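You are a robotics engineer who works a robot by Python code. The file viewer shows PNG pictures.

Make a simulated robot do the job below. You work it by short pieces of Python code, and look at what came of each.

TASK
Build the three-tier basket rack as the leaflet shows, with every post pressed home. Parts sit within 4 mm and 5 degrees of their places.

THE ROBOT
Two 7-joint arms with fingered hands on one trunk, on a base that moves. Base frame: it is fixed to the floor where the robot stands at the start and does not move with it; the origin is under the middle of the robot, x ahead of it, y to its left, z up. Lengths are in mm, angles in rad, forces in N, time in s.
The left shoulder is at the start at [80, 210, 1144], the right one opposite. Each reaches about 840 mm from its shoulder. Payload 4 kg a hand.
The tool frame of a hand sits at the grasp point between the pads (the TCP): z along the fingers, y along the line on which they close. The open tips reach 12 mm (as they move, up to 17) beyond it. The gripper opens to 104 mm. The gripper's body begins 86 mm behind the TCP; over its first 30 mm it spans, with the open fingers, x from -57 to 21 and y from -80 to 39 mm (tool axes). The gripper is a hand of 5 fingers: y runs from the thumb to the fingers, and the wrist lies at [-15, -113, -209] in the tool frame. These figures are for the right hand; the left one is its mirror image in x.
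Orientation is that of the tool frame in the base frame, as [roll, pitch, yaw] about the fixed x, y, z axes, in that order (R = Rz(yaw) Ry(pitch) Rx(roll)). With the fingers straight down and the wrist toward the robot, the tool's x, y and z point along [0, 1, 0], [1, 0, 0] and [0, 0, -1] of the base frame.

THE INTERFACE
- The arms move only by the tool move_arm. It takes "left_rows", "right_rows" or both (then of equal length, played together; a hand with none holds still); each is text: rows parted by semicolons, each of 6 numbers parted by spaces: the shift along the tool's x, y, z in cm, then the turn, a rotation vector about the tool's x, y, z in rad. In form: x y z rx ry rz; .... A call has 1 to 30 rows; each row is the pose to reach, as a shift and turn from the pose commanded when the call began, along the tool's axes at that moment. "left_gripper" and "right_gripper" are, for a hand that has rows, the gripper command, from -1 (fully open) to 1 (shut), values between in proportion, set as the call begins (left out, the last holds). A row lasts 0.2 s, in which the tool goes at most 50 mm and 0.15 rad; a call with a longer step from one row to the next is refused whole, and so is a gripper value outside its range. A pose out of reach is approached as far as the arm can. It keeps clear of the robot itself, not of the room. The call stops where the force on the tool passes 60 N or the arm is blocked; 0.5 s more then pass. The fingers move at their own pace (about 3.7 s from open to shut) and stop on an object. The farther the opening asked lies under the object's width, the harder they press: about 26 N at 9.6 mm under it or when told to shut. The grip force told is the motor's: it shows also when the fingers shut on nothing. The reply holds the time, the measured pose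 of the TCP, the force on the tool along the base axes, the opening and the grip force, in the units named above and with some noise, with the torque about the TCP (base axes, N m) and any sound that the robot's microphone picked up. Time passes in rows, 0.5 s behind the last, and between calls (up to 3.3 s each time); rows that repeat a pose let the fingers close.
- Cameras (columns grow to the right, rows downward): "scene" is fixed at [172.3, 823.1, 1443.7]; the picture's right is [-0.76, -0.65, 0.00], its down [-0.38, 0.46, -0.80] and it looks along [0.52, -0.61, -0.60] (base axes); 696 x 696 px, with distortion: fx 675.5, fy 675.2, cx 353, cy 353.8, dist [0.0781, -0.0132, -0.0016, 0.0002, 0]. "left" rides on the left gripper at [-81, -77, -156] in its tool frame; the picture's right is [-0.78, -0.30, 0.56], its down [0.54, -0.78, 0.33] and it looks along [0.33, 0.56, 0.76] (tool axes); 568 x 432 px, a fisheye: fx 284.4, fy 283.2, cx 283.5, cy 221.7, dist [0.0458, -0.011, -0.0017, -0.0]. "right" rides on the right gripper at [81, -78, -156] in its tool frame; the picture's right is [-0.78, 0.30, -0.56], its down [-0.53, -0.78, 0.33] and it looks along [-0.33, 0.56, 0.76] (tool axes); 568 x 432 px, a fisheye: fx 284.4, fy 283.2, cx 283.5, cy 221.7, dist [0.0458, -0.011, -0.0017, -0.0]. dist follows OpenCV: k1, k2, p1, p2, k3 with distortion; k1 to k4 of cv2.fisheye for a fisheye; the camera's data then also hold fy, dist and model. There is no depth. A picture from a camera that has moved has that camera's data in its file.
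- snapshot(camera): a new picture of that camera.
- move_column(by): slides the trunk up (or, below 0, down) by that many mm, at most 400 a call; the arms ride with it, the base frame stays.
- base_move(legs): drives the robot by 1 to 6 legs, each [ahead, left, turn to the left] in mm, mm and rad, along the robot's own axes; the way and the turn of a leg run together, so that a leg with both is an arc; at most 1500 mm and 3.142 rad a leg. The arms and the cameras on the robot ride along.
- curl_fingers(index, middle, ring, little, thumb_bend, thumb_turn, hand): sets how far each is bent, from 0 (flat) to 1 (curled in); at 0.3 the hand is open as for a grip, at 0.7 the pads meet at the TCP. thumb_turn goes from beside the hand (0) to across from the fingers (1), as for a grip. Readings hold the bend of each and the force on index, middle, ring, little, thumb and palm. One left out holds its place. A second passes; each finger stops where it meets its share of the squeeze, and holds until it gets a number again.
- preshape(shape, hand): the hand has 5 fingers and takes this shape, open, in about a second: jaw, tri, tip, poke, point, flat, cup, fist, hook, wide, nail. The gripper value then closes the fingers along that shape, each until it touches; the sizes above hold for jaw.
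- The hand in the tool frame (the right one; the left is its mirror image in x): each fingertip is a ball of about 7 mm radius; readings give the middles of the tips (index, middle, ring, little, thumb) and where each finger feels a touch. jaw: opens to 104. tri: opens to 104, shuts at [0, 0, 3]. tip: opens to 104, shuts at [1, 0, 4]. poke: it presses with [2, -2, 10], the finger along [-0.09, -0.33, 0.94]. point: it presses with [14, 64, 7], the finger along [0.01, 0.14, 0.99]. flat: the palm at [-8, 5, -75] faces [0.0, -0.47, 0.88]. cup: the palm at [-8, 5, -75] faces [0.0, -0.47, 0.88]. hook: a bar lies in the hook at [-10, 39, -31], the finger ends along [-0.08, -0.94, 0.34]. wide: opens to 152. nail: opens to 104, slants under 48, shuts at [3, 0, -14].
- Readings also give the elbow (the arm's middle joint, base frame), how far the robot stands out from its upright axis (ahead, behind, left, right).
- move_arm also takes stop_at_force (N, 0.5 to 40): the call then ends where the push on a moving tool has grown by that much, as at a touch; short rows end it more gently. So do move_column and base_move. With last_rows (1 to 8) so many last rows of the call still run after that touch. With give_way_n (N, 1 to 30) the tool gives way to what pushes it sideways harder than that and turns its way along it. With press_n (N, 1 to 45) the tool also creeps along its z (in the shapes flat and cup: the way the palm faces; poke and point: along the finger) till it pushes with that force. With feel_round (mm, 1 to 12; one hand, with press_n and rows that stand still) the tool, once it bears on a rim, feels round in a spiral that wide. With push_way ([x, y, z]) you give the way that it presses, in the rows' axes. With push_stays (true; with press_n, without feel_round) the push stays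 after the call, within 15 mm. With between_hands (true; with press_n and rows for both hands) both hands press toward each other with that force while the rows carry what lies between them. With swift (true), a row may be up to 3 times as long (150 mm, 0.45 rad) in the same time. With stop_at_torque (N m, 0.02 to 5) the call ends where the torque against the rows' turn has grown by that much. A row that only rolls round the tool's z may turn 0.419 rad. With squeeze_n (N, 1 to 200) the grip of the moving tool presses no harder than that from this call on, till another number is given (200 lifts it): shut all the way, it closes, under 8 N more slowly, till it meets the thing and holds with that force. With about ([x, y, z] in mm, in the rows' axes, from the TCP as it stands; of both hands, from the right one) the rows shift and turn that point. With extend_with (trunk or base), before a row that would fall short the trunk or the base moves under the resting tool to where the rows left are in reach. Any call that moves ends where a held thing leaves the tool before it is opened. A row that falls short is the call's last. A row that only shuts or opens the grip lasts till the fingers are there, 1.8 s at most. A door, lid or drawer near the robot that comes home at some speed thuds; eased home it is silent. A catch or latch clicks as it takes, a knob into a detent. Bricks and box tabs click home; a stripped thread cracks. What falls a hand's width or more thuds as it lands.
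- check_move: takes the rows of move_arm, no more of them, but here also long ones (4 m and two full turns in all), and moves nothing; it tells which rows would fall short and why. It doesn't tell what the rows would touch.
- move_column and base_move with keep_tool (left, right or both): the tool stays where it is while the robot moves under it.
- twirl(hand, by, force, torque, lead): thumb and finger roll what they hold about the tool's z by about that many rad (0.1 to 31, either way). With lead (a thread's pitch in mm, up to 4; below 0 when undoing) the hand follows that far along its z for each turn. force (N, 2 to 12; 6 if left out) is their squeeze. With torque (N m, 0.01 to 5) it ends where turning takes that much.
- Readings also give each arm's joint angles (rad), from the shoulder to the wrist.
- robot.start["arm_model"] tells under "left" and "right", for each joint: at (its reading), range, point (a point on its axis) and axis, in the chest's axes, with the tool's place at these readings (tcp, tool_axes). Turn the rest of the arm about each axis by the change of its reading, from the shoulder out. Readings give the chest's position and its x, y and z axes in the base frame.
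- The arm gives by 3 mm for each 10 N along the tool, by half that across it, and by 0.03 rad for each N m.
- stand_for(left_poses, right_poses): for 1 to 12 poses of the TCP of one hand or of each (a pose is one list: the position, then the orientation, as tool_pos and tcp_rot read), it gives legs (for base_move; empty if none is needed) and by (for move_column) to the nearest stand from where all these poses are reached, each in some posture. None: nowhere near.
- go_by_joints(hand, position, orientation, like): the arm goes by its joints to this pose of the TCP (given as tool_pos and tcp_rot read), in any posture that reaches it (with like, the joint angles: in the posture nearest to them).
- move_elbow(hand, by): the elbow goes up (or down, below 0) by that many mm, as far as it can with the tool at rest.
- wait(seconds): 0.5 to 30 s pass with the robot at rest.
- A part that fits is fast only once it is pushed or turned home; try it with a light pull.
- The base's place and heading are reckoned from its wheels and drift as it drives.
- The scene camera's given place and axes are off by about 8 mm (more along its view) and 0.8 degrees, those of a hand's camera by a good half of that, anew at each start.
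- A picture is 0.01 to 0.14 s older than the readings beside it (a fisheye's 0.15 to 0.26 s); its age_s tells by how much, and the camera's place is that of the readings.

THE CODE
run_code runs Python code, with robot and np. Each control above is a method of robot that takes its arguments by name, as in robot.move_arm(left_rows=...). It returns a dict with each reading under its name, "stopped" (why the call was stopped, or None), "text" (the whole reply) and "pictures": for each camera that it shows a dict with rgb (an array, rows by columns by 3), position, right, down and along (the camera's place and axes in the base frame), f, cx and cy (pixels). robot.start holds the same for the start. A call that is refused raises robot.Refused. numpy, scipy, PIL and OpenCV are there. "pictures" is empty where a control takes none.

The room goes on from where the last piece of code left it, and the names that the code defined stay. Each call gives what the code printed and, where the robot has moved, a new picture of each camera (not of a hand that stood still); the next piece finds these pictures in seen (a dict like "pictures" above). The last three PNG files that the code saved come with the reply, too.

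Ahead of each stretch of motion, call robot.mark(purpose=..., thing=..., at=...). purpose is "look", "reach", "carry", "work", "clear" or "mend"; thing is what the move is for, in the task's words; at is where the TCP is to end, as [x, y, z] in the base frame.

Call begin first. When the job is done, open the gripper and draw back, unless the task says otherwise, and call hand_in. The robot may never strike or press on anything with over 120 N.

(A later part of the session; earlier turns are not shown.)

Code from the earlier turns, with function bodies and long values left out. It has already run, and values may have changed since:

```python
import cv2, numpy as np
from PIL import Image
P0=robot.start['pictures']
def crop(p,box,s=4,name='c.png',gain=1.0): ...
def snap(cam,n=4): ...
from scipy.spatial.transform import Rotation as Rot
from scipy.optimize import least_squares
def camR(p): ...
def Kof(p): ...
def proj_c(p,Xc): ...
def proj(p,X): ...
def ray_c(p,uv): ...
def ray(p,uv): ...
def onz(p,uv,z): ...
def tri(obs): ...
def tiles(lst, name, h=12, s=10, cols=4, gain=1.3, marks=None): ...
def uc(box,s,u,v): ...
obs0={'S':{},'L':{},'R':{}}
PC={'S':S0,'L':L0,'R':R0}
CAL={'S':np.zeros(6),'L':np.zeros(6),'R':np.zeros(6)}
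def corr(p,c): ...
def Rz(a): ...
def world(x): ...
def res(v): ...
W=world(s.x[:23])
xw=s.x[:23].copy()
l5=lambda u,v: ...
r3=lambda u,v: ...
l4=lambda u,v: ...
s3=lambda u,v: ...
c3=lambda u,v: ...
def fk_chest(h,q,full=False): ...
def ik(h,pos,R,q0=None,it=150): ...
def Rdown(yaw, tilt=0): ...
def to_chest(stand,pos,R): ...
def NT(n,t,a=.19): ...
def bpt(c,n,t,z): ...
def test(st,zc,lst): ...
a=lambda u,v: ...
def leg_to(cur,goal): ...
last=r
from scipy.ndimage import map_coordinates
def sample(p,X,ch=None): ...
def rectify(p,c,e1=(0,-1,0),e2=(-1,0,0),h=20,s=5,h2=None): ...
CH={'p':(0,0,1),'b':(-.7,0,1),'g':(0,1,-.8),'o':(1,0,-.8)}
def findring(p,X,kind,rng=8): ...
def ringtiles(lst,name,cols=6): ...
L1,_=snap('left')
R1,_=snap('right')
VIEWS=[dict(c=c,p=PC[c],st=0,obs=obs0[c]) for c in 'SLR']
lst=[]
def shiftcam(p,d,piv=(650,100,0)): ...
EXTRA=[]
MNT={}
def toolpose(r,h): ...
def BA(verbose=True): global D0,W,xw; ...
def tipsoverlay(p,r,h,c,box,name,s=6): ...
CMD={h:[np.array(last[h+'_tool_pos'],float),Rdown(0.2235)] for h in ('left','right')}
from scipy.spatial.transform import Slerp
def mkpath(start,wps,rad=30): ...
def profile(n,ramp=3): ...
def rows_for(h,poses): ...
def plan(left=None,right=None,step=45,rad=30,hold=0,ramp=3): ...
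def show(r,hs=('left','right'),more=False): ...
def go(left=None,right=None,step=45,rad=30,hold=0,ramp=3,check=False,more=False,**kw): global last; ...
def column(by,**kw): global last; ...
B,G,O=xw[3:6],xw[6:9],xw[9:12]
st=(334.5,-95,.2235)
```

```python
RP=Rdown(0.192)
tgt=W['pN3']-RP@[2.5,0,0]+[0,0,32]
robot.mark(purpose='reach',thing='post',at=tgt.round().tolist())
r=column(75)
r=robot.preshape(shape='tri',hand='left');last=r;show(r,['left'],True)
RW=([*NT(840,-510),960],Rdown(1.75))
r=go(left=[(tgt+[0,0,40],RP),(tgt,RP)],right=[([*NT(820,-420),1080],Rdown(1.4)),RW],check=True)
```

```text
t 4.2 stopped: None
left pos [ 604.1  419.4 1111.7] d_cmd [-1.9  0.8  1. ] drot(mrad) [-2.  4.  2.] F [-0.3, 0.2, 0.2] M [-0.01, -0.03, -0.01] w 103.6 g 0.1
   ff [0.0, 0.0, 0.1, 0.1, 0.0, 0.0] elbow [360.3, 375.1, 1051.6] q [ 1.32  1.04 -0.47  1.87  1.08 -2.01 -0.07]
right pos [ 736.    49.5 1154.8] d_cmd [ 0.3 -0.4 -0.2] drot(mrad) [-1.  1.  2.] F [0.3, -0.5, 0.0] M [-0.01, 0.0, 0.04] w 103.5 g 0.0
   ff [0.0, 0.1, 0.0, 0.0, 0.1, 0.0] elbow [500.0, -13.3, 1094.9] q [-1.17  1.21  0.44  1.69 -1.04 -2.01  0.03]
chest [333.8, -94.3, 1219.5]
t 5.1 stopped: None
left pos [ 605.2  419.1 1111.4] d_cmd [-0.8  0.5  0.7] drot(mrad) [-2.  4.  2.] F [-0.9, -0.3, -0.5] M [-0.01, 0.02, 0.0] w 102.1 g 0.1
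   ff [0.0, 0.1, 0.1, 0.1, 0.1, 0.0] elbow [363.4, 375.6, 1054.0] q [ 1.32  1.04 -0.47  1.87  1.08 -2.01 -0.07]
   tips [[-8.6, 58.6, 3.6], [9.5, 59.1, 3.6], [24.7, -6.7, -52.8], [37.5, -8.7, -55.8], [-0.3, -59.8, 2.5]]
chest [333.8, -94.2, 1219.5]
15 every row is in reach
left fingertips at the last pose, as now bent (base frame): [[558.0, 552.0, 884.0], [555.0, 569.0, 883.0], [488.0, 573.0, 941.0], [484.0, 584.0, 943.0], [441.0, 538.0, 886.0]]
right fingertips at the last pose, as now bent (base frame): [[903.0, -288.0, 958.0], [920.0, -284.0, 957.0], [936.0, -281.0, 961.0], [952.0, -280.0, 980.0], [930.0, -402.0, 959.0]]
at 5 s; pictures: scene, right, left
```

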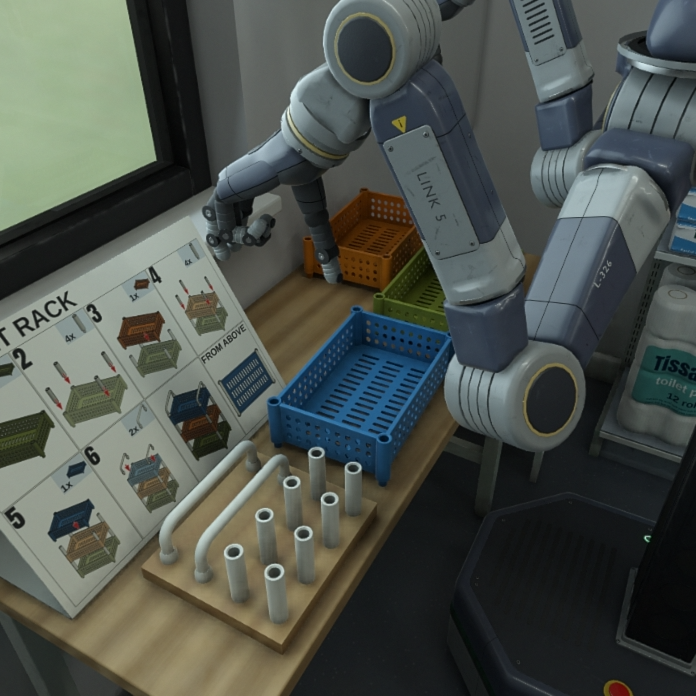

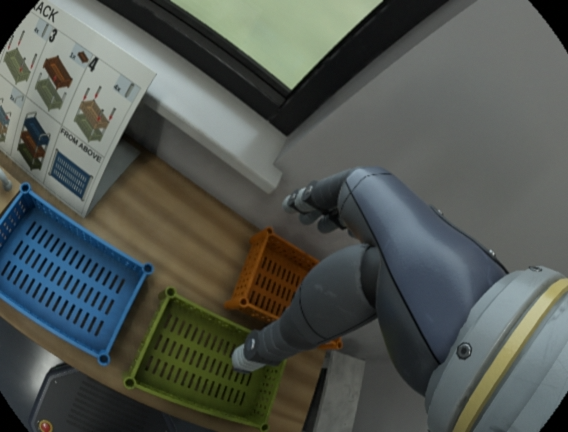

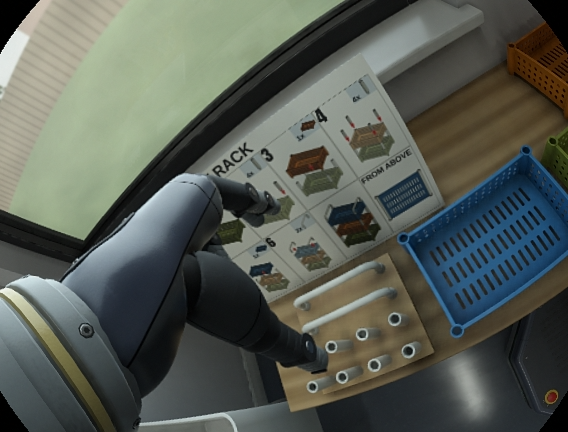

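```python
HN={'L':'left','R':'right','S':'scene'}
def addview(c,ns,lst,rng=6,thr=0.5,p=None,add=True):
    if p is None: p,_=snap(HN[c],3)
    q=corr(p,CAL[c]);o={}
    for n in ns.split():
        Y,uv,sc=findring(q,W[n],n[0],rng);print(c,n,(Y-W[n])[:2],round(sc,2),end=' | ');lst.append((q,Y,c+n+' %.2f'%sc))
        if sc>thr:o[n]=uv
    print()
    if add and o: VIEWS.append(dict(c=c,p=p,st=1,obs=o))
    return p
lst=[]
addview('L','pF0 pF1 pF2 pN0 pN1 pN2 pN3 bFL bNL bFR gFL',lst);addview('R','bFL bFR bNR gFL gNL gNR oNL',lst)
gv=lambda w:float(1-2*w/104)
tgt=W['pN3']-RP@[0.4,0,0]+[0,0,30]
r=go(left=[(tgt+[0,0,40],RP),(tgt,RP)],right=[([*NT(820,-420),1080],Rdown(1.4)),RW],left_gripper=gv(38),right_gripper=gv(45),more=True)
lst=[]
addview('L','pF0 pF1 pF2 pN0 pN1 pN2 bFL bNL',lst);addview('R','gFL gNL gNR gFR bNR bNL',lst)
ringtiles(lst,'a.png')
```

```text
L pF0 [-2.   -0.75] 0.9 | L pF1 [-2.   -0.75] 0.79 | L pF2 [-1.75 -0.75] 0.89 | L pN0 [-2.  -0.5] 0.87 | L pN1 [-1.75 -0.75] 0.87 | L pN2 [-1.75 -1.  ] 0.86 | L pN3 [-1.75 -0.75] 0.86 | L bFL [-2.5 -1. ] 0.67 | L bNL [-2.25 -1.  ] 0.66 | L bFR [-2.5  -1.25] 0.53 | L gFL [-2.25 -1.25] 0.8 | 
R bFL [-1.5  0.5] 0.59 | R bFR [-1.25  0.  ] 0.58 | R bNR [-0.75  0.  ] 0.62 | R gFL [-0.5  0. ] 0.75 | R gNL [-1.75 -0.25] 0.81 | R gNR [-0.25 -2.25] 0.66 | R oNL [-0.5   0.75] 0.73 | 
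t 9.3 stopped: None
   left joints allow a turn about the tool's z of [2.269, -2.443]
   right joints allow a turn about the tool's z of [2.269, -0.873]
left pos [498.1 551.  887. ] d_cmd [-3.5 -1.9  3.6] drot(mrad) [-2.  1.  3.] F [0.4, -0.4, 0.5] M [0.01, 0.03, 0.03] w 37.7 g 0.1
   ff [0.0, 0.0, 0.0, 0.1, 0.1, 0.0] elbow [308.2, 281.5, 968.2] q [ 1.64  0.65 -0.52  1.38  0.9  -1.62 -0.99]
   tips [[-8.3, 25.8, 4.6], [8.6, 25.9, 4.0], [25.3, -7.1, -55.0], [35.8, -8.0, -62.4], [-0.1, -26.9, 2.6]]
right pos [ 918.9 -345.6  963.2] d_cmd [-2.3 -3.4  3.2] drot(mrad) [0. 3. 1.] F [0.4, 0.4, -0.7] M [0.02, -0.01, -0.06] w 45.1 g 0.0
   ff [0.0, 0.0, 0.0, 0.0, 0.0, 0.0] elbow [753.0, -246.1, 1256.7] q [ 0.16  1.66  1.98  0.87 -1.52 -1.84 -2.49]
   tips [[5.9, 28.9, 4.5], [-11.1, 30.2, 3.8], [-27.2, 30.2, 0.3], [-43.1, 32.2, -12.1], [-0.4, -30.1, 2.7]]
chest [336.8, -96.9, 1219.6]
L pF0 [-2.  0.] 0.88 | L pF1 [-2.    0.25] 0.9 | L pF2 [-1.75  0.5 ] 0.9 | L pN0 [-2.  0.] 0.87 | L pN1 [-2.25  0.  ] 0.88 | L pN2 [-2.    0.25] 0.89 | L bFL [-0.5  0. ] 0.82 | L bNL [-2.   -0.75] 0.83 | 
R gFL [-3.75  3.  ] 0.32 | R gNL [-4.5  3. ] 0.48 | R gNR [-4.  -1.5] 0.73 | R gFR [-2.75 -1.  ] 0.75 | R bNR [-4.5  4. ] 0.36 | R bNL [6. 6.] -1.0 |
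at 9 s; pictures: scene, right, left, a.png
```

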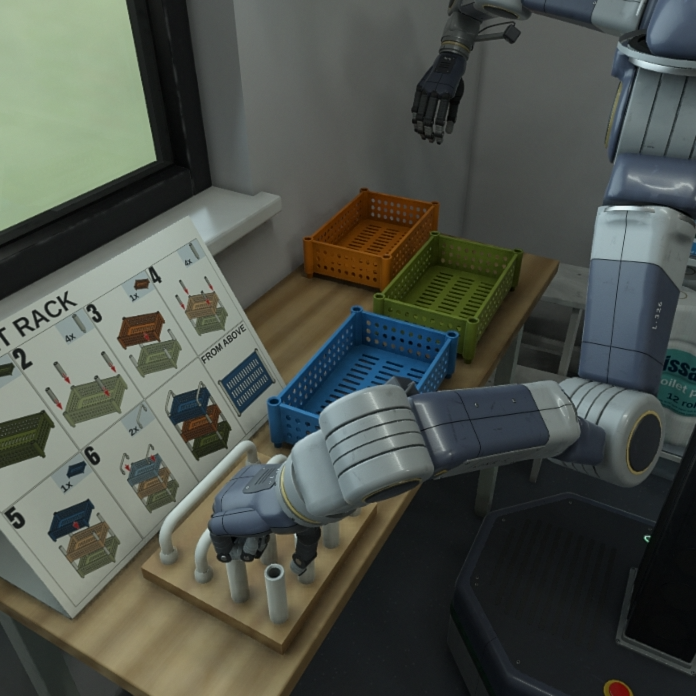

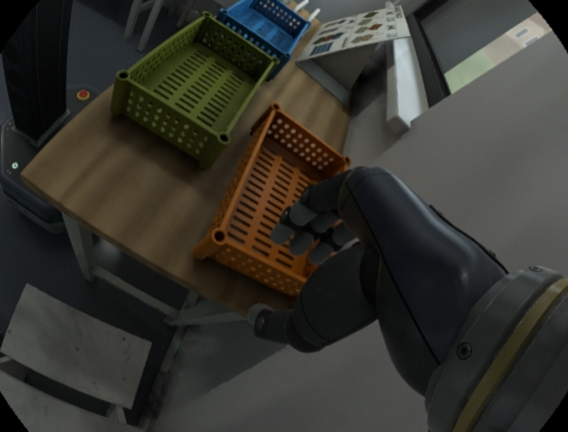

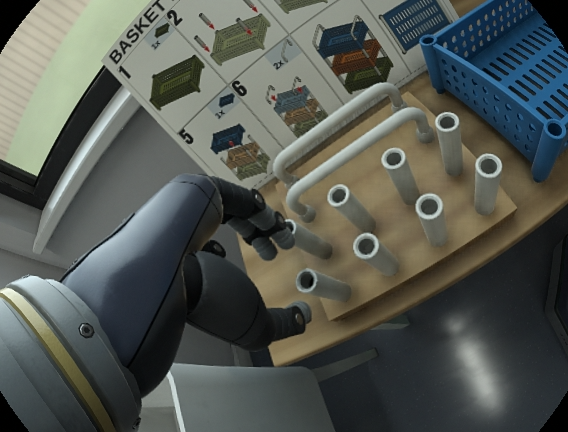

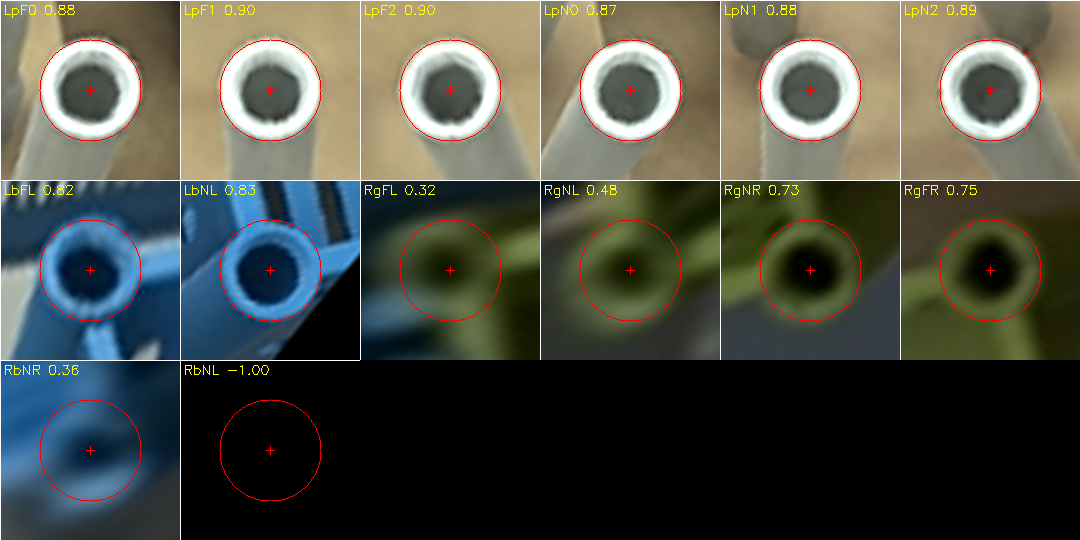

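```python
lst=[]
VIEWS.pop();VIEWS.pop()
pL=addview('L','pF0 pF1 pF2 pN0 pN1 pN2 pN3 bFL bNL',lst);pR=addview('R','gNR gFR oNR oNL gNL',lst,rng=8,thr=.45)
pS,_=snap('scene');q=shiftcam(corr(pS,CAL['S']),D0)
for n in ('gNL','bNR'):
    Y,uv,sc=findring(q,W[n],n[0],5);print(n,Y-W[n],sc);lst.append((q,Y,'S'+n));VIEWS[0]['obs'][n]=uv
ringtiles(lst,'a.png')
import inspect
SIGV=np.array([.8]*3+[.002]*3)
def BA():
    global xw,W,D0,VE
    nv=len(VIEWS)
    def res(v):
        W=world(v[:23]);r=[]
        for i,c in enumerate('SLR'):
            cc=v[23+6*i:29+6*i];k=1 if c=='S' else .55
            r+=list(cc[:3]/(np.array([5,5,8])*k))+list(cc[3:]/(0.009*k))
        r+=list(v[41:44]/[4,4,.008])
        for j,V in enumerate(VIEWS):
            i='SLR'.index(V['c']);e=v[44+6*j:50+6*j]
            q=corr(corr(V['p'],v[23+6*i:29+6*i]),e)
            if V['st']==0:q=shiftcam(q,v[41:44])
            V['q']=q
            r+=list(e/SIGV)
            ns=list(V['obs']);d=proj(q,np.array([W[n] for n in ns]))-np.array([V['obs'][n] for n in ns])
            sg=np.array([0.8 if n[0]=='w' else 0.5 if n[0]=='o' else 0.3 for n in ns])
            r+=list((d/sg[:,None]).ravel())
        for c,X,uv,sg in EXTRA:
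            i='SLR'.index(c);r+=list((proj(corr(MNT[c],v[23+6*i:29+6*i]),X)[0]-uv)/sg)
        return np.array(r)
    s=least_squares(res,np.r_[xw,CAL['S'],CAL['L'],CAL['R'],np.zeros(3+6*nv)],x_scale='jac',loss='soft_l1',f_scale=2,max_nfev=15)
    res(s.x)
    sd=np.sqrt(np.diag(np.linalg.inv(s.jac.T@s.jac)))
    xw=s.x[:23].copy();W=world(xw);D0=s.x[41:44];VE=s.x[44:].reshape(-1,6)
    for i,c in enumerate('SLR'): CAL[c]=s.x[23+6*i:29+6*i]
    with np.printoptions(precision=4):
        print(s.cost,len(s.fun));print(xw.round(3));print(sd[:23].round(3));print(s.x[23:41].reshape(3,6));print(D0);print((VE*[1,1,1,1e3,1e3,1e3]).round(1))
    return s
s=BA()
def tool_from_cam(q,c):
    m=corr(MNT[c],CAL[c]);R=camR(q)@camR(m).T;return q['position']-R@m['position'],R
def cam_from_tool(t,R,c,p):
    m=corr(MNT[c],CAL[c]);q=dict(p);q['position']=t+R@m['position'];q['right'],q['down'],q['along']=(R@camR(m)).T;return q
t,R=tool_from_cam(VIEWS[-2]['q'],'L');print(t,'post in tool',R.T@(W['pN3']-t))
tipsoverlay(cam_from_tool(*toolpose(last,'left'),'L',pL),last,'left','L',(220,190,360,350),'b.png',6)
crop(pS,(190,490,350,640),6,'c.png',1.4);
```

```text
L pF0 [-2.  0.] 0.88 | L pF1 [-2.    0.25] 0.9 | L pF2 [-1.75  0.5 ] 0.9 | L pN0 [-2.  0.] 0.87 | L pN1 [-2.25  0.  ] 0.88 | L pN2 [-2.    0.25] 0.89 | L pN3 [-1.75  0.75] 0.88 | L bFL [-0.5  0. ] 0.82 | L bNL [-2.   -0.75] 0.83 | 
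R gNR [-4.  -1.5] 0.73 | R gFR [-2.75 -1.  ] 0.75 | R oNR [-1.75 -2.  ] 0.8 | R oNL [-2.75  2.75] 0.63 | R gNL [-4.5  3. ] 0.48 | 
gNL [ 0.5 -0.5  0. ] 0.7692035436630249
bNR [ 0.75 -0.5   0.  ] 0.5659998059272766
34.83401781868682 297
[ 159.813  249.269  840.842  648.656  223.041    0.242  704.332  -72.47     0.237  934.564 -145.909    0.253  530.773  396.33     0.191   50.188   53.504
  852.235  589.263  489.207  190.494  209.846  776.552]
[0.316 0.421 1.173 0.719 0.697 0.002 0.785 0.7   0.002 0.939 0.904 0.003 0.818 0.887 0.002 0.169 0.133 1.171 1.258 1.076 1.251 1.053 1.739]
[[ 2.0584  6.7592 10.0791 -0.0056 -0.0009  0.0023]
 [-0.2887 -1.0626 -0.5158 -0.0022  0.004   0.0028]
 [ 2.8982  0.6709  2.1909 -0.0004  0.0053  0.0014]]
[ 1.1    -2.4024  0.0012]
[[ 0.1  0.1  0.1 -0.3 -0.   0.1]
 [ 0.3 -0.1 -0.1  0.   0.9  0.4]
 [ 0.3 -0.5 -0.7  2.3  0.9  0.9]
 [-0.6  0.9 -0.7 -0.7  0.5  0.4]
 [ 0.4  0.6 -0.4 -1.3  0.6 -1.2]
 [-0.5 -0.3 -0.1  0.3 -1.4 -0.7]
 [ 0.2  0.3  0.4 -0.1  0.5  1.6]
 [ 0.4 -0.3  1.2 -0.2  0.4  0.5]
 [ 0.   0.2  1.  -1.4 -0.3 -1.1]]
[497.71 551.66 887.06] post in tool [ 1.77  3.18 34.81]
at 9 s; pictures: a.png, b.png, c.png
```

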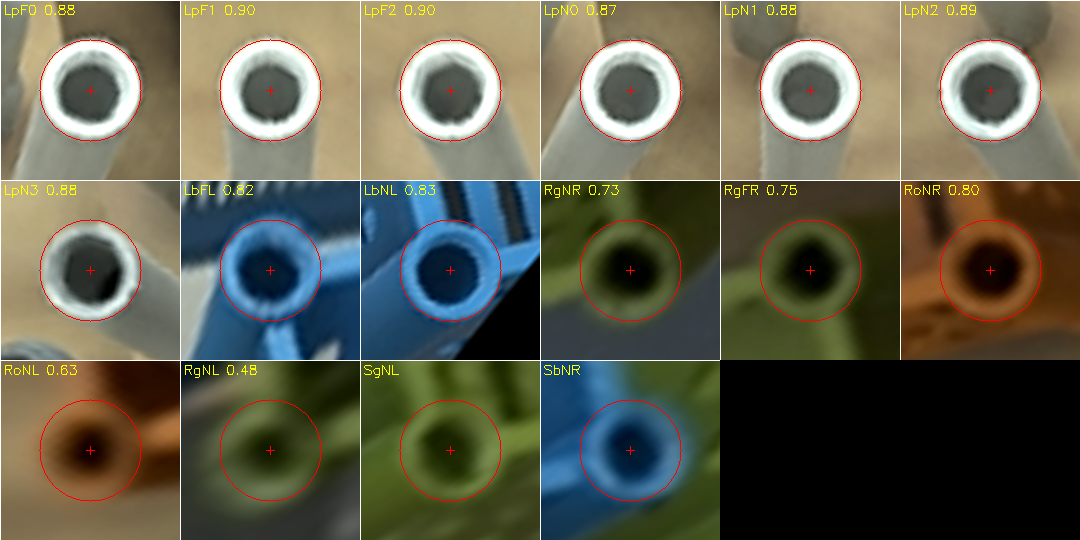

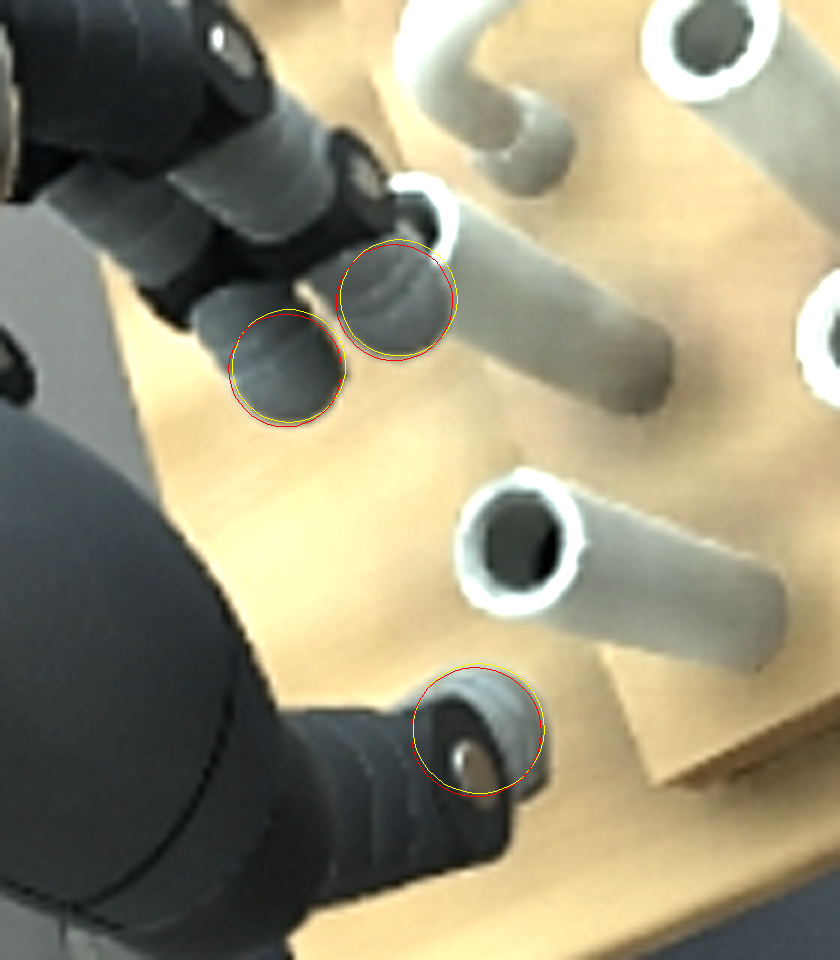

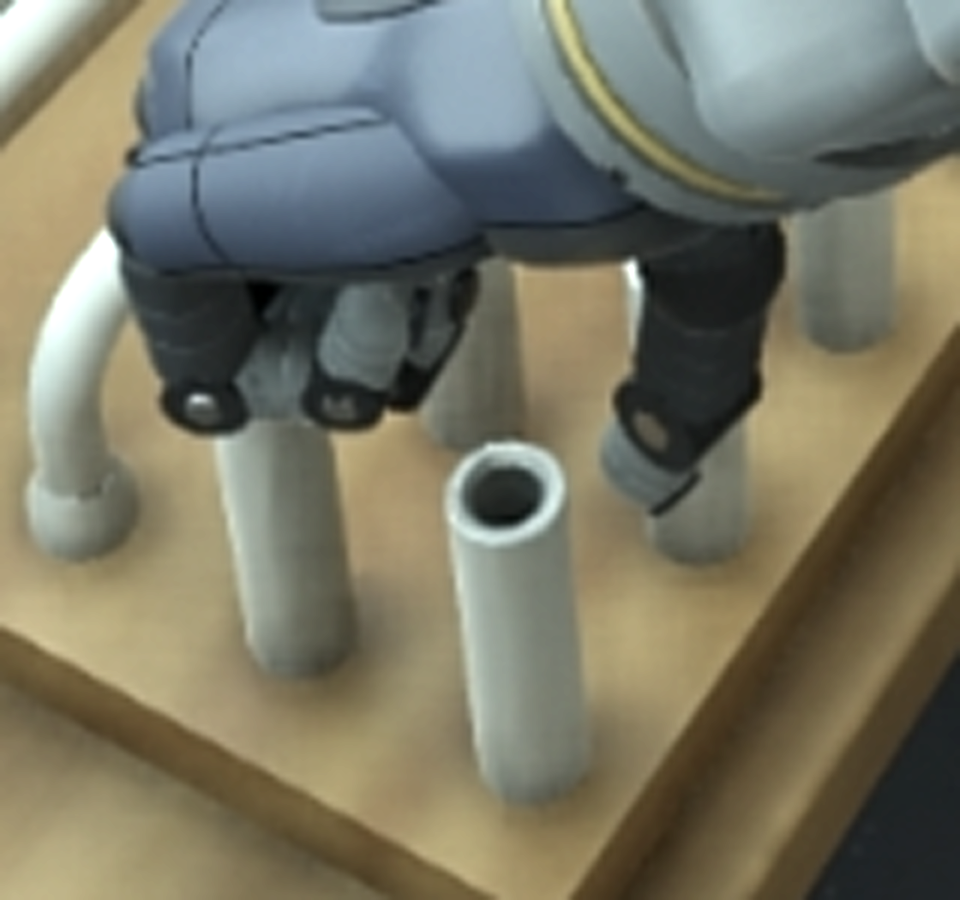

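```python
mL=corr(MNT['L'],CAL['L']);mR=corr(MNT['R'],CAL['R'])
def onplane(p,uv,n,d):
    r=ray(p,uv)[0];n=np.array(n,float);return p['position']+r*(d-p['position']@n)/(r@n)
for nm,uv,x in (('DIP',(365,170),-16),('PIP',(232,45),-17),('thumbIP',(470,768),-10)):
    print(nm,onplane(mL,uc((220,190),6,*uv),[1,0,0],x),onplane(mL,uc((220,190),6,*uv),[1,0,0],x-3))
print(last['text'])
```

```text
DIP [-16.    34.56  -8.52] [-19.    29.46 -15.31]
PIP [-17.    41.04 -31.88] [-20.    35.55 -37.7 ]
thumbIP [-10.   -37.37 -21.07] [-13.   -39.02 -26.77]
time: 9.3
left_tool_pos: [498.1, 551.0, 887.0]
left_tcp_rot: [-3.14, 0.002, 1.766]
left_force: [0.4, -0.4, 0.5]
left_moment: [0.01, 0.03, 0.03]
left_width: 37.7
left_gripper_force: 0.1
left_shape: tri
left_bend: [0.55, 0.55, 0.95, 0.96, 0.55, 1.0]
left_finger forces: [0.0, 0.0, 0.0, 0.1, 0.1, 0.0]
left_fingertips: [[-8.3, 25.8, 4.6], [8.6, 25.9, 4.0], [25.3, -7.1, -55.0], [35.8, -8.0, -62.4], [-0.1, -26.9, 2.6]]
left_joint angles: [1.639, 0.648, -0.52, 1.384, 0.901, -1.616, -0.99]
left_elbow: [308.2, 281.5, 968.2]
right_tool_pos: [918.9, -345.6, 963.2]
right_tcp_rot: [3.141, -0.003, -2.961]
right_force: [0.4, 0.4, -0.7]
right_moment: [0.02, -0.01, -0.06]
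right_width: 45.1
right_gripper_force: 0.0
right_shape: jaw
right_bend: [0.53, 0.53, 0.53, 0.52, 0.51, 1.0]
right_finger forces: [0.0, 0.0, 0.0, 0.0, 0.0, 0.0]
right_fingertips: [[5.9, 28.9, 4.5], [-11.1, 30.2, 3.8], [-27.2, 30.2, 0.3], [-43.1, 32.2, -12.1], [-0.4, -30.1, 2.7]]
right_joint angles: [0.157, 1.66, 1.979, 0.874, -1.522, -1.845, -2.491]
right_elbow: [753.0, -246.1, 1256.7]
left joints allow a turn about the tool's z of: [2.269, -2.443]
right joints allow a turn about the tool's z of: [2.269, -0.873]
trunk travel left (down, up): [-594.0, 246.0]
robot x, y, heading: [330.9, -96.0, 0.219]
stands out: [581.0, 270.0, 664.0, 547.0]
chest position: [336.8, -96.9, 1219.6]
chest axes: [[0.9749, 0.2228, -0.0023], [-0.2228, 0.9749, -0.0005], [0.0021, 0.001, 1.0]]
at 9 s; pictures: none, as the robot has not moved
```

```python
def rel(h,d,R=None): return (CMD[h][0]+np.array(d,float),CMD[h][1] if R is None else R)
GP=np.array([0.15,0.6,-14.])
d=(W['pN3']-R@GP)-t;print(d)
robot.mark(purpose='reach',thing='post',at=(t+d).round().tolist())
r=go(left=[rel('left',[d[0],d[1],-18]),rel('left',d)],left_gripper=gv(29),step=18,ramp=2)
r=go(left=[rel('left',[0,0,0])],left_gripper=1,hold=1,more=True)
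pL,_=snap('left',3);crop(pL,(220,190,380,350),6,'a.png',1.3);
```

```text
[  2.05   1.99 -48.82]
t 10.6 stopped: None
   left joints allow a turn about the tool's z of [2.094, -4.189]
left pos [501.6 555.  838. ] d_cmd [-2.   0.1  3.4] drot(mrad) [-5.  3.  3.] F [0.0, -1.0, -0.3] M [0.0, -0.01, 0.02] w 27.7 g 0.0
   ff [0.0, 0.0, 0.0, 0.1, 0.0, 0.0] elbow [314.1, 269.2, 961.8] q [ 1.63  0.59 -0.52  1.29  0.87 -1.51 -1.08]
chest [336.9, -96.7, 1219.6]
t 12.5 stopped: None
   left_mean force [0.35, 0.16, 0.33]
   left_touch [[-8.2, 8.1, 3.4], [5.2, 5.0, 7.2], None, None, [-1.1, -10.0, 1.6]]
   right_mean force [0.1, 0.08, 0.07]
   left joints allow a turn about the tool's z of [2.094, -4.189]
left pos [501.6 555.2 838.4] d_cmd [-2.   0.3  3.8] drot(mrad) [-2.  1.  3.] F [0.7, 1.3, -0.3] M [0.0, -0.04, 0.01] w 9.7 g 19.2
   ff [9.7, 8.3, 0.0, 0.0, 14.7, 0.0] elbow [314.1, 269.2, 961.8] q [ 1.63  0.59 -0.52  1.29  0.87 -1.51 -1.08]
   tips [[-8.4, 11.4, 3.5], [8.1, 8.9, 3.3], [24.8, -6.8, -61.5], [35.4, -6.9, -66.8], [0.4, -15.1, 1.8]]
chest [336.9, -96.7, 1219.6]
at 12 s; pictures: scene, left, a.png
```

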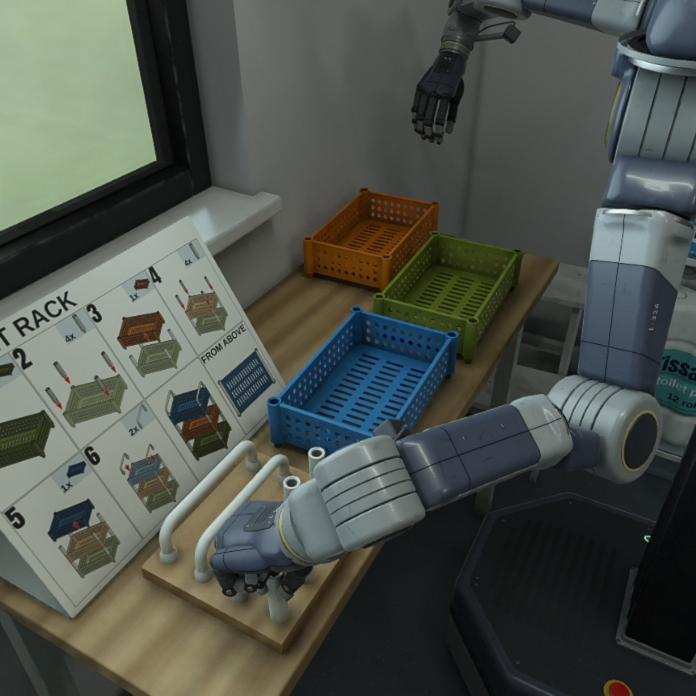

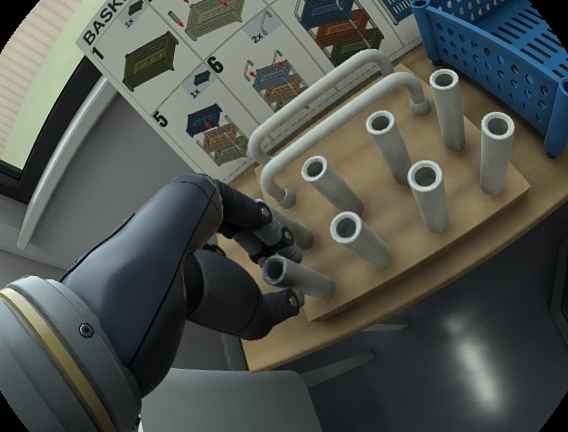

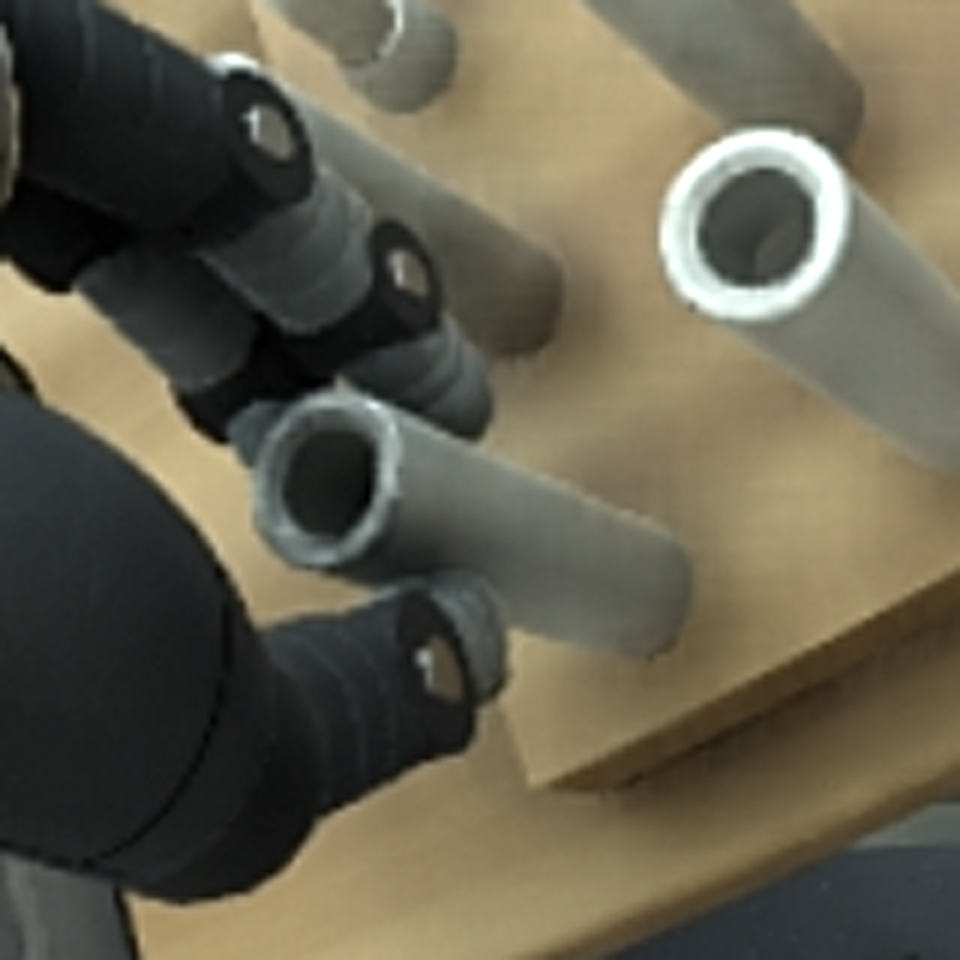

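```python
pGrip=pL;rGrip=last
hov=W['gFR']+[0,0,88]
robot.mark(purpose='carry',thing='post',at=(W['gFR']+[0,0,61]).round().tolist())
r=go(left=[rel('left',[0,0,28])],step=14,ramp=2,more=True)
pLift,_=snap('left',3)
if abs(r['left_force'][2])<2.5 and not r['stopped']:
    p=CMD['left'][0]
    r=go(left=[([p[0],p[1],975],RP),([hov[0],hov[1],975],RP),(hov+[2,0,-3],RP)],more=True,rad=35)
pL,_=snap('left',3);pR,_=snap('right',4);pS,_=snap('scene',3)
Image.fromarray(np.hstack([crop(p,(245,235,365,335),5,'a.png',1.3) for p in (pLift,pL)])).save('a.png')
u=proj(corr(pR,CAL['R']),W['gFR'])[0].astype(int);crop(pR,(u[0]-50,u[1]-70,u[0]+90,u[1]+40),6,'b.png',2);
```

```text
t 13.4 stopped: None
   left_touch [[-7.8, 7.5, 3.6], [6.7, 4.4, 5.2], None, None, [-0.9, -9.8, 1.7]]
   left joints allow a turn about the tool's z of [2.094, -4.189]
left pos [501.3 552.9 867.1] d_cmd [-2.3 -2.   4.5] drot(mrad) [-3.  4.  6.] F [0.7, 0.8, 0.2] M [0.0, 0.01, 0.0] w 9.6 g 18.2
   ff [11.9, 7.3, 0.0, 0.1, 18.7, 0.0] elbow [308.7, 276.7, 964.7] q [ 1.62  0.62 -0.51  1.34  0.88 -1.57 -1.03]
   tips [[-8.4, 11.4, 3.5], [8.8, 7.6, 3.2], [24.8, -4.7, -65.3], [36.8, -5.6, -70.8], [-0.1, -14.6, 2.3]]
chest [336.8, -96.8, 1219.6]
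t 19.3 stopped: None
   left_touch [[-9.1, 11.6, 3.6], [4.8, 5.0, 1.4], None, None, [-1.2, -4.5, 0.9]]
   left joints allow a turn about the tool's z of [2.618, -1.222]
left pos [ 810.6 -177.8  928.9] d_cmd [-2.7 -3.   3.1] drot(mrad) [-1.  1. -2.] F [0.6, -1.0, 0.4] M [-0.04, 0.02, 0.01] w 7.4 g 25.8
   ff [22.2, 13.8, 0.0, 0.1, 16.9, 0.0] elbow [598.6, 79.7, 1034.0] q [-0.47  0.95 -0.92  1.28  0.11 -1.7   1.22]
   tips [[-10.4, 15.4, 5.2], [11.0, 2.8, 1.8], [24.4, -4.6, -65.5], [37.5, -5.4, -70.9], [2.8, -8.8, 0.5]]
chest [335.9, -98.5, 1219.2]
at 19 s; pictures: scene, left, a.png, b.png
```

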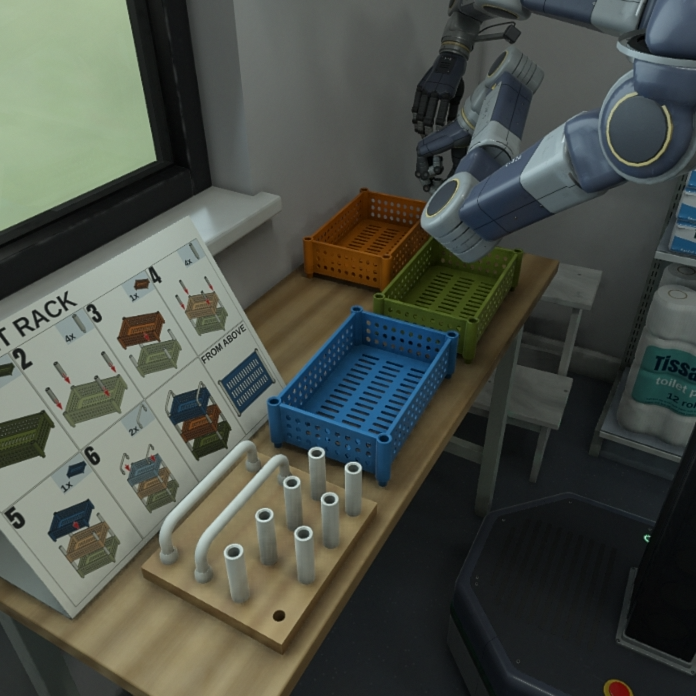

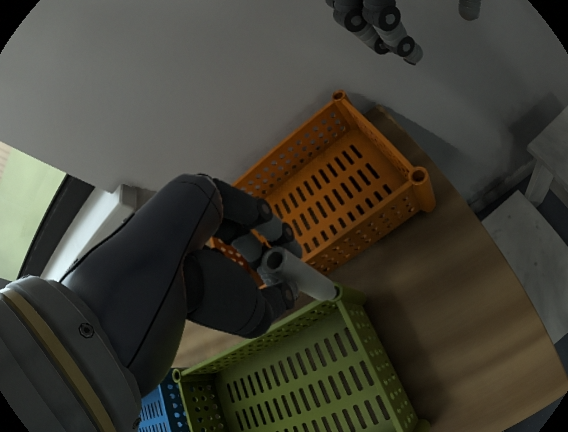

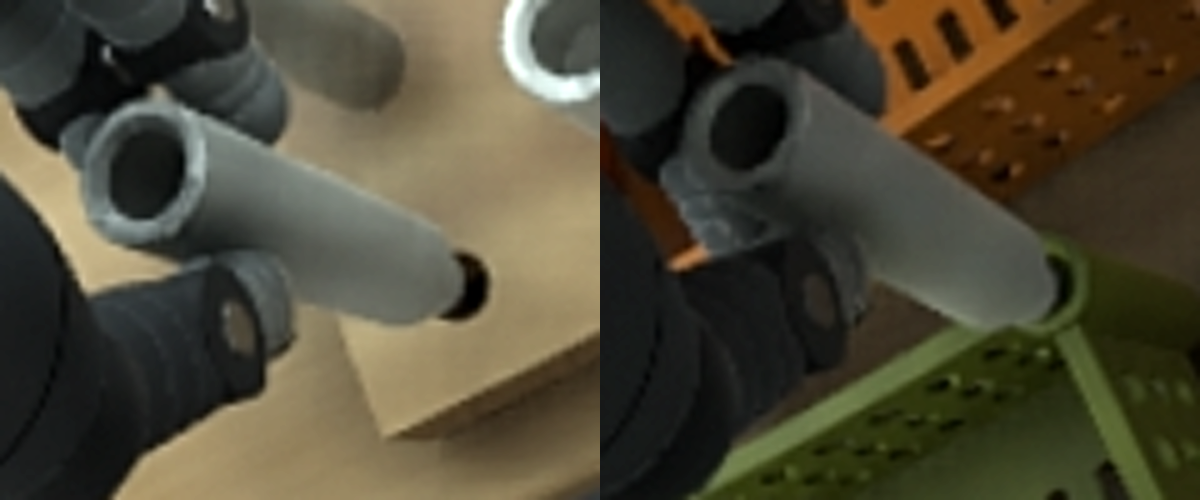

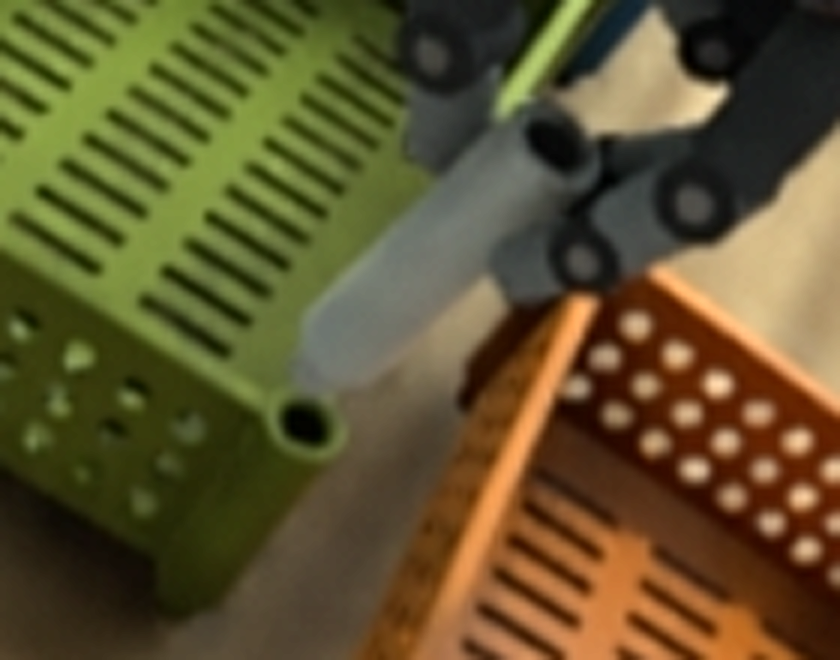

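```python
def locate(c,p,ns,rng=6,thr=.5,lst=None,Wd=None,quiet=False):
    Wd=Wd or W
    q=corr(p,CAL[c]) if c!='S' else shiftcam(corr(p,CAL[c]),D0);o={}
    for n in ns.split():
        Y,uv,sc=findring(q,Wd[n],n[0],rng)
        if not quiet:print(c,n,(Y-Wd[n])[:2],round(sc,2),end=' | ')
        if lst is not None: lst.append((q,Y,c+n+' %.2f'%sc))
        if sc>thr:o[n]=uv
    if o:
        X=np.array([Wd[n] for n in o]);U=np.array(list(o.values()))
        s=least_squares(lambda e:np.r_[e/SIGV,((proj(corr(q,e),X)-U)/.4).ravel()],np.zeros(6),x_scale=SIGV,loss='soft_l1',f_scale=2)
        if not quiet:print('\n  fix',(s.x*[1,1,1,1e3,1e3,1e3]).round(1),'res',(s.fun[6:]*.4).round(1))
        q=corr(q,s.x)
    return q
RB,LB,RPG,LPG=9.5,75.5,6,13
def perp(a):
    e1=np.cross(a,[0,1,0.]);e1/=np.linalg.norm(e1);return e1,np.cross(a,e1)
def post_curves(q,top,ax,rb=None,lb=None,lp=None):
    rb=rb or RB;lb=lb or LB;lp=lp or LPG
    v=q['position']-top;v=v-ax*(v@ax);D=np.linalg.norm(v);e1=v/D;e2=np.cross(ax,e1);a0=np.arccos(min(rb/D,1))
    cir=lambda c,r,an:c+r*(np.cos(an)[:,None]*e1+np.sin(an)[:,None]*e2)
    s=np.linspace(2,lb-2,24)[:,None]
    return dict(s1=cir(top,rb,np.array([a0]))+s*ax,s2=cir(top,rb,np.array([-a0]))+s*ax,top=cir(top,rb,np.linspace(a0,2*np.pi-a0,14)),
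        hole=cir(top+1.8*ax,6.2,np.linspace(0,2*np.pi,20)),bot=cir(top+lb*ax,rb,np.linspace(-a0,a0,14)),tip=cir(top+(lb+lp-1.5)*ax,RPG,np.linspace(-1.5,1.5,10)))
def overlay(q,curves,name=None,pad=22,size=520,gain=1.6,extra=None):
    U=[proj(q,c) for c in curves];A=np.vstack(U);c=(A.min(0)+A.max(0))/2;h=(A.max(0)-A.min(0)).max()/2+pad;s=size/(2*h)
    M=np.array([[s,0,size/2-s*c[0]],[0,s,size/2-s*c[1]]]);im=cv2.warpAffine(q['rgb'],M,(size,size),flags=cv2.INTER_CUBIC)
    im=np.clip(im*min(3,max(1,235/np.percentile(im,99))),0,255).astype(np.uint8)
    for u in U:
        for w in u@M[:,:2].T+M[:,2]: cv2.circle(im,(int(round(w[0])),int(round(w[1]))),1,(255,0,0),-1)
    if name: Image.fromarray(im).save(name)
    return im
def edgeoff(q,C,rng=3.):
    u=proj(q,C);tg=np.gradient(u,axis=0);tg/=np.linalg.norm(tg,axis=1)[:,None]+1e-9;n=np.c_[-tg[:,1],tg[:,0]]
    o=np.arange(-rng-.5,rng+.51,.125);P=u[:,None,:]+o[None,:,None]*n[:,None,:]
    if 'spl' not in q or q.get('splid')!=id(q['rgb']):
        from scipy.ndimage import spline_filter
        q['spl']=[spline_filter(q['rgb'][:,:,k].astype(float)) for k in range(3)];q['splid']=id(q['rgb'])
    v=np.stack([map_coordinates(q['spl'][k],[P[...,1],P[...,0]],order=3,prefilter=False,mode='mirror') for k in range(3)],-1)
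    g=np.linalg.norm(v[:,8:]-v[:,:-8],axis=2);oo=o[4:-4];j=(g*np.exp(-oo**2/(2*rng**2))).argmax(1)
    ok=(j>0)&(j<len(oo)-1)&(g.max(1)>6)&(u[:,0]>2)&(u[:,1]>2)&(u[:,0]<q['rgb'].shape[1]-3)&(u[:,1]<q['rgb'].shape[0]-3)
    return u+oo[j][:,None]*n,n,ok
def axof(a): v=np.array([a[0],a[1],-1.]);return v/np.linalg.norm(v)
def fitpost(qs,top,tilt=(0,0),use=('s1','s2','top','hole','bot'),prior=None,free=False,rngs=(4,3,2,1.5,1.2)):
    x=np.r_[top,tilt,RB,LB];x00=x.copy()
    for rng in rngs:
        E=[]
        for q in qs:
            C=post_curves(q,x[:3],axof(x[3:5]),x[5],x[6]);E.append({k:edgeoff(q,C[k],rng) for k in use})
        def res(x):
            r=[]
            for q,e in zip(qs,E):
                C=post_curves(q,x[:3],axof(x[3:5]),x[5],x[6])
                for k,(u,n,ok) in e.items(): r+=list(((proj(q,C[k])-u)*n).sum(1)[ok]/.4)
            r=np.array(r);r=np.sign(r)*np.sqrt(np.log1p(r*r))
            r=list(r)+list((x-x00)/np.array([10,10,10,.2,.2,1 if free else .05,3 if free else .05]))
            if prior: r+=list(prior(x[:3],axof(x[3:5])))
            return np.array(r)
        s=least_squares(res,x,x_scale=[1,1,1,.02,.02,.3,1]);x=s.x
    sd=np.sqrt(np.diag(np.linalg.inv(s.jac.T@s.jac)))
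    return x[:3],axof(x[3:5]),x[5:],sd
lst=[]
qL=locate('L',pL,'oFR oNR gFL gNR',lst=lst);qR=locate('R',pR,'gFR gNR oNR gNL',lst=lst)
b0=(u[0]-50,u[1]-70)
top,e=tri([(qL,uc((245,235),5,148,122)),(qR,uc(b0,6,558,138))]);print(top,e)
bot,e=tri([(qL,uc((245,235),5,418,280)),(qR,uc(b0,6,337,355))]);print(bot,e)
ax=(bot-top)/np.linalg.norm(bot-top)
top,ax,dim,sd=fitpost([qL,qR],top,ax[:2]/-ax[2],free=True)
t,R=tool_from_cam(qL,'L')
print('top',top,'ax',ax*100,dim,sd,'in tool',R.T@(top-t));print('tip - socket',top+ax*(dim[1]+LPG)-W['gFR'])
Image.fromarray(np.hstack([overlay(q,post_curves(q,top,ax,*dim).values()) for q in (qL,qR)])).save('a.png');ringtiles(lst,'b.png')
```

```text
L oFR [-1.  1.] 0.57 | L oNR [-1.   0.5] 0.85 | L gFL [-1.   1.5] 0.7 | L gNR [-0.25 -3.5 ] 0.0 | 
  fix [ 0.2 -0.6  0.2  1.3  0.8 -0.5] res [ 0.2 -0.1 -0.2 -0.1  0.1  0. ]
R gFR [-0.75 -0.25] 0.73 | R gNR [-0.5  -0.25] 0.72 | R oNR [-0.75 -0.75] 0.82 | R gNL [-0.25  0.75] 0.49 | 
  fix [ 0.5  0.   0.2 -0.1  0.8 -0.5] res [-0.   0.2 -0.1 -0.   0.2 -0.1]
[ 817.04 -182.74  945.41] [array([-1. , -0.7]), array([-0.7,  0.1])]
[ 807.93 -180.97  867.51] [array([-1.5, -1.1]), array([-1.3, -0. ])]
top [ 817.58 -181.16  943.85] ax [-12.84   2.12 -99.15] [ 9.84 74.3 ] [0.08 0.12 0.16 0.   0.   0.04 0.41] in tool [ -3.63   6.22 -15.34]
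tip - socket [-4.91 -4.47 16.44]
at 19 s; pictures: a.png, b.png
```

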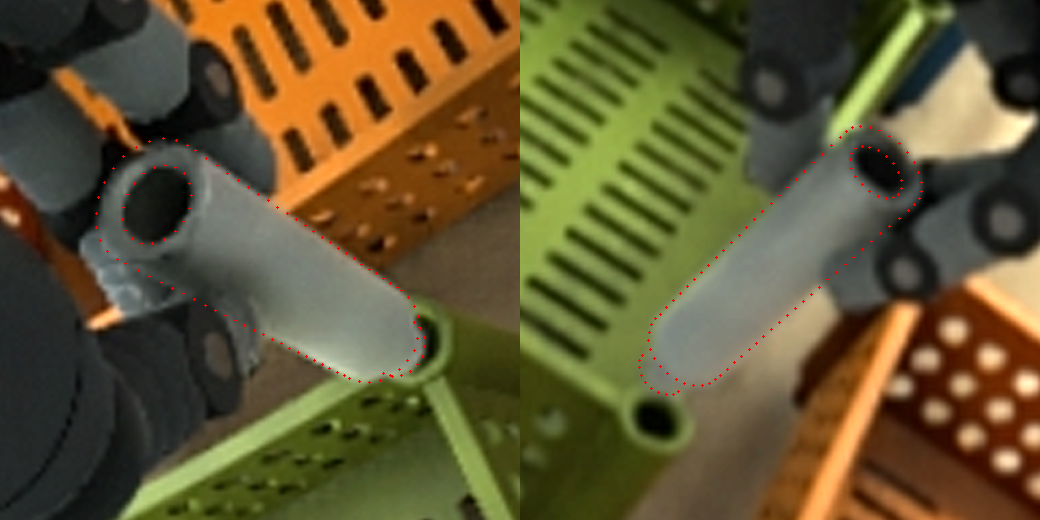

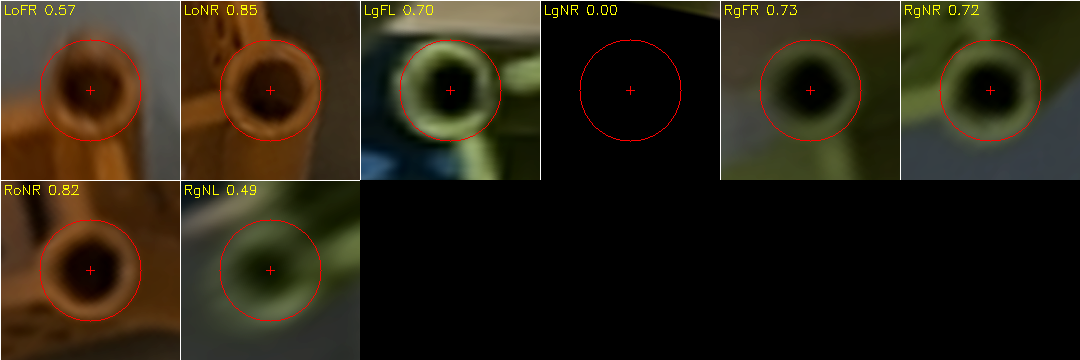

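```python
RB,LB,LPG=9.85,75,12.5
pL2,_=snap('left',3);pR2,_=snap('right',3)
top2,ax2,_,_=fitpost([dict(qL,rgb=pL2['rgb']),dict(qR,rgb=pR2['rgb'])],top,ax[:2]/-ax[2]);print(top2-top,(ax2-ax)*100)
def upright(h,t,top,ax,sock,hgt):
    v=np.cross(ax,[0,0,-1]);dR=Rot.from_rotvec(v/np.linalg.norm(v)*np.arcsin(np.linalg.norm(v))).as_matrix()
    tip=top+ax*(LB+LPG);tn=np.array(sock)+[0,0,hgt]+dR@(t-tip)
    return CMD[h][0]+(tn-t),dR@CMD[h][1]
def measure(nsL,nsR,sock,guess,useS=False,name='a.png',quiet=True,**kw):
    global pL,pR,qL,qR,qS
    pL,_=snap('left',3);qL=locate('L',pL,nsL,quiet=quiet);qs=[qL]
    if nsR: pR,_=snap('right',4);qR=locate('R',pR,nsR,quiet=quiet);qs.append(qR)
    if useS: qS=dict(VIEWS[0]['q'],rgb=snap('scene',3)[0]['rgb']);qs.append(qS)
    t,R=tool_from_cam(qL,'L');top=t+R@guess[0];ax=R@guess[1]
    top,ax,dim,sd=fitpost(qs,top,ax[:2]/-ax[2],**kw)
    print('tool',t,'top',top,'ax%',ax*100,'in tool',R.T@(top-t),R.T@ax*100,'sd',sd[:3],sd[3:5]*100);print('tip - socket',top+ax*(LB+LPG)-W[sock],'gap',(top+ax*LB-W[sock])[2].round(1))
    Image.fromarray(np.hstack([overlay(q,list(post_curves(q,top,ax).values())+[W[sock]+10.2*np.array([[np.cos(a),np.sin(a),0] for a in np.arange(16)*np.pi/8])],size=430) for q in qs])).save(name)
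    return t,R,top,ax,(R.T@(top-t),R.T@ax)
ing=(R.T@(top2-t),R.T@ax2)
r=go(left=[upright('left',t,top2,ax2,W['gFR'],4)],step=20,ramp=2,squeeze_n=16,more=True)
t,R,top,ax,ing=measure('oFR oNR gFL','gFR gNR oNR','gFR',ing)
```

```text
[-0.07 -0.12  0.18] [ 0.26  0.38 -0.02]
t 20.5 stopped: None
   left_touch [[-8.9, 11.7, 4.4], [5.4, 4.6, 4.1], None, None, [-2.9, -5.8, 3.0]]
   left joints allow a turn about the tool's z of [2.967, -1.571]
left pos [ 806.5 -170.8  915.3] d_cmd [-2.6 -2.   1.9] drot(mrad) [-1.  5. -3.] F [0.1, -1.5, 0.0] M [0.01, 0.01, -0.03] w 8.5 g 13.2
   ff [13.1, 9.3, 0.0, 0.0, 6.3, 0.0] elbow [580.5, 100.0, 1012.1] q [-0.41  0.85 -1.    1.39 -0.03 -1.64  1.3 ]
   tips [[-10.1, 16.9, 4.6], [8.7, 3.1, 1.8], [24.4, -4.6, -65.5], [37.5, -5.4, -70.9], [-1.2, -11.3, 2.4]]
chest [335.8, -98.5, 1219.2]
tool [ 805.8  -171.02  916.59] top [ 809.87 -175.54  933.08] ax% [  2.55   4.54 -99.86] in tool [ -5.95   4.98 -15.77] [ 8.62 -7.92 99.31] sd [0.09 0.11 0.13] [0.19 0.23]
tip - socket [0.82 3.28 4.85] gap 17.3
at 21 s; pictures: scene, left, a.png
```

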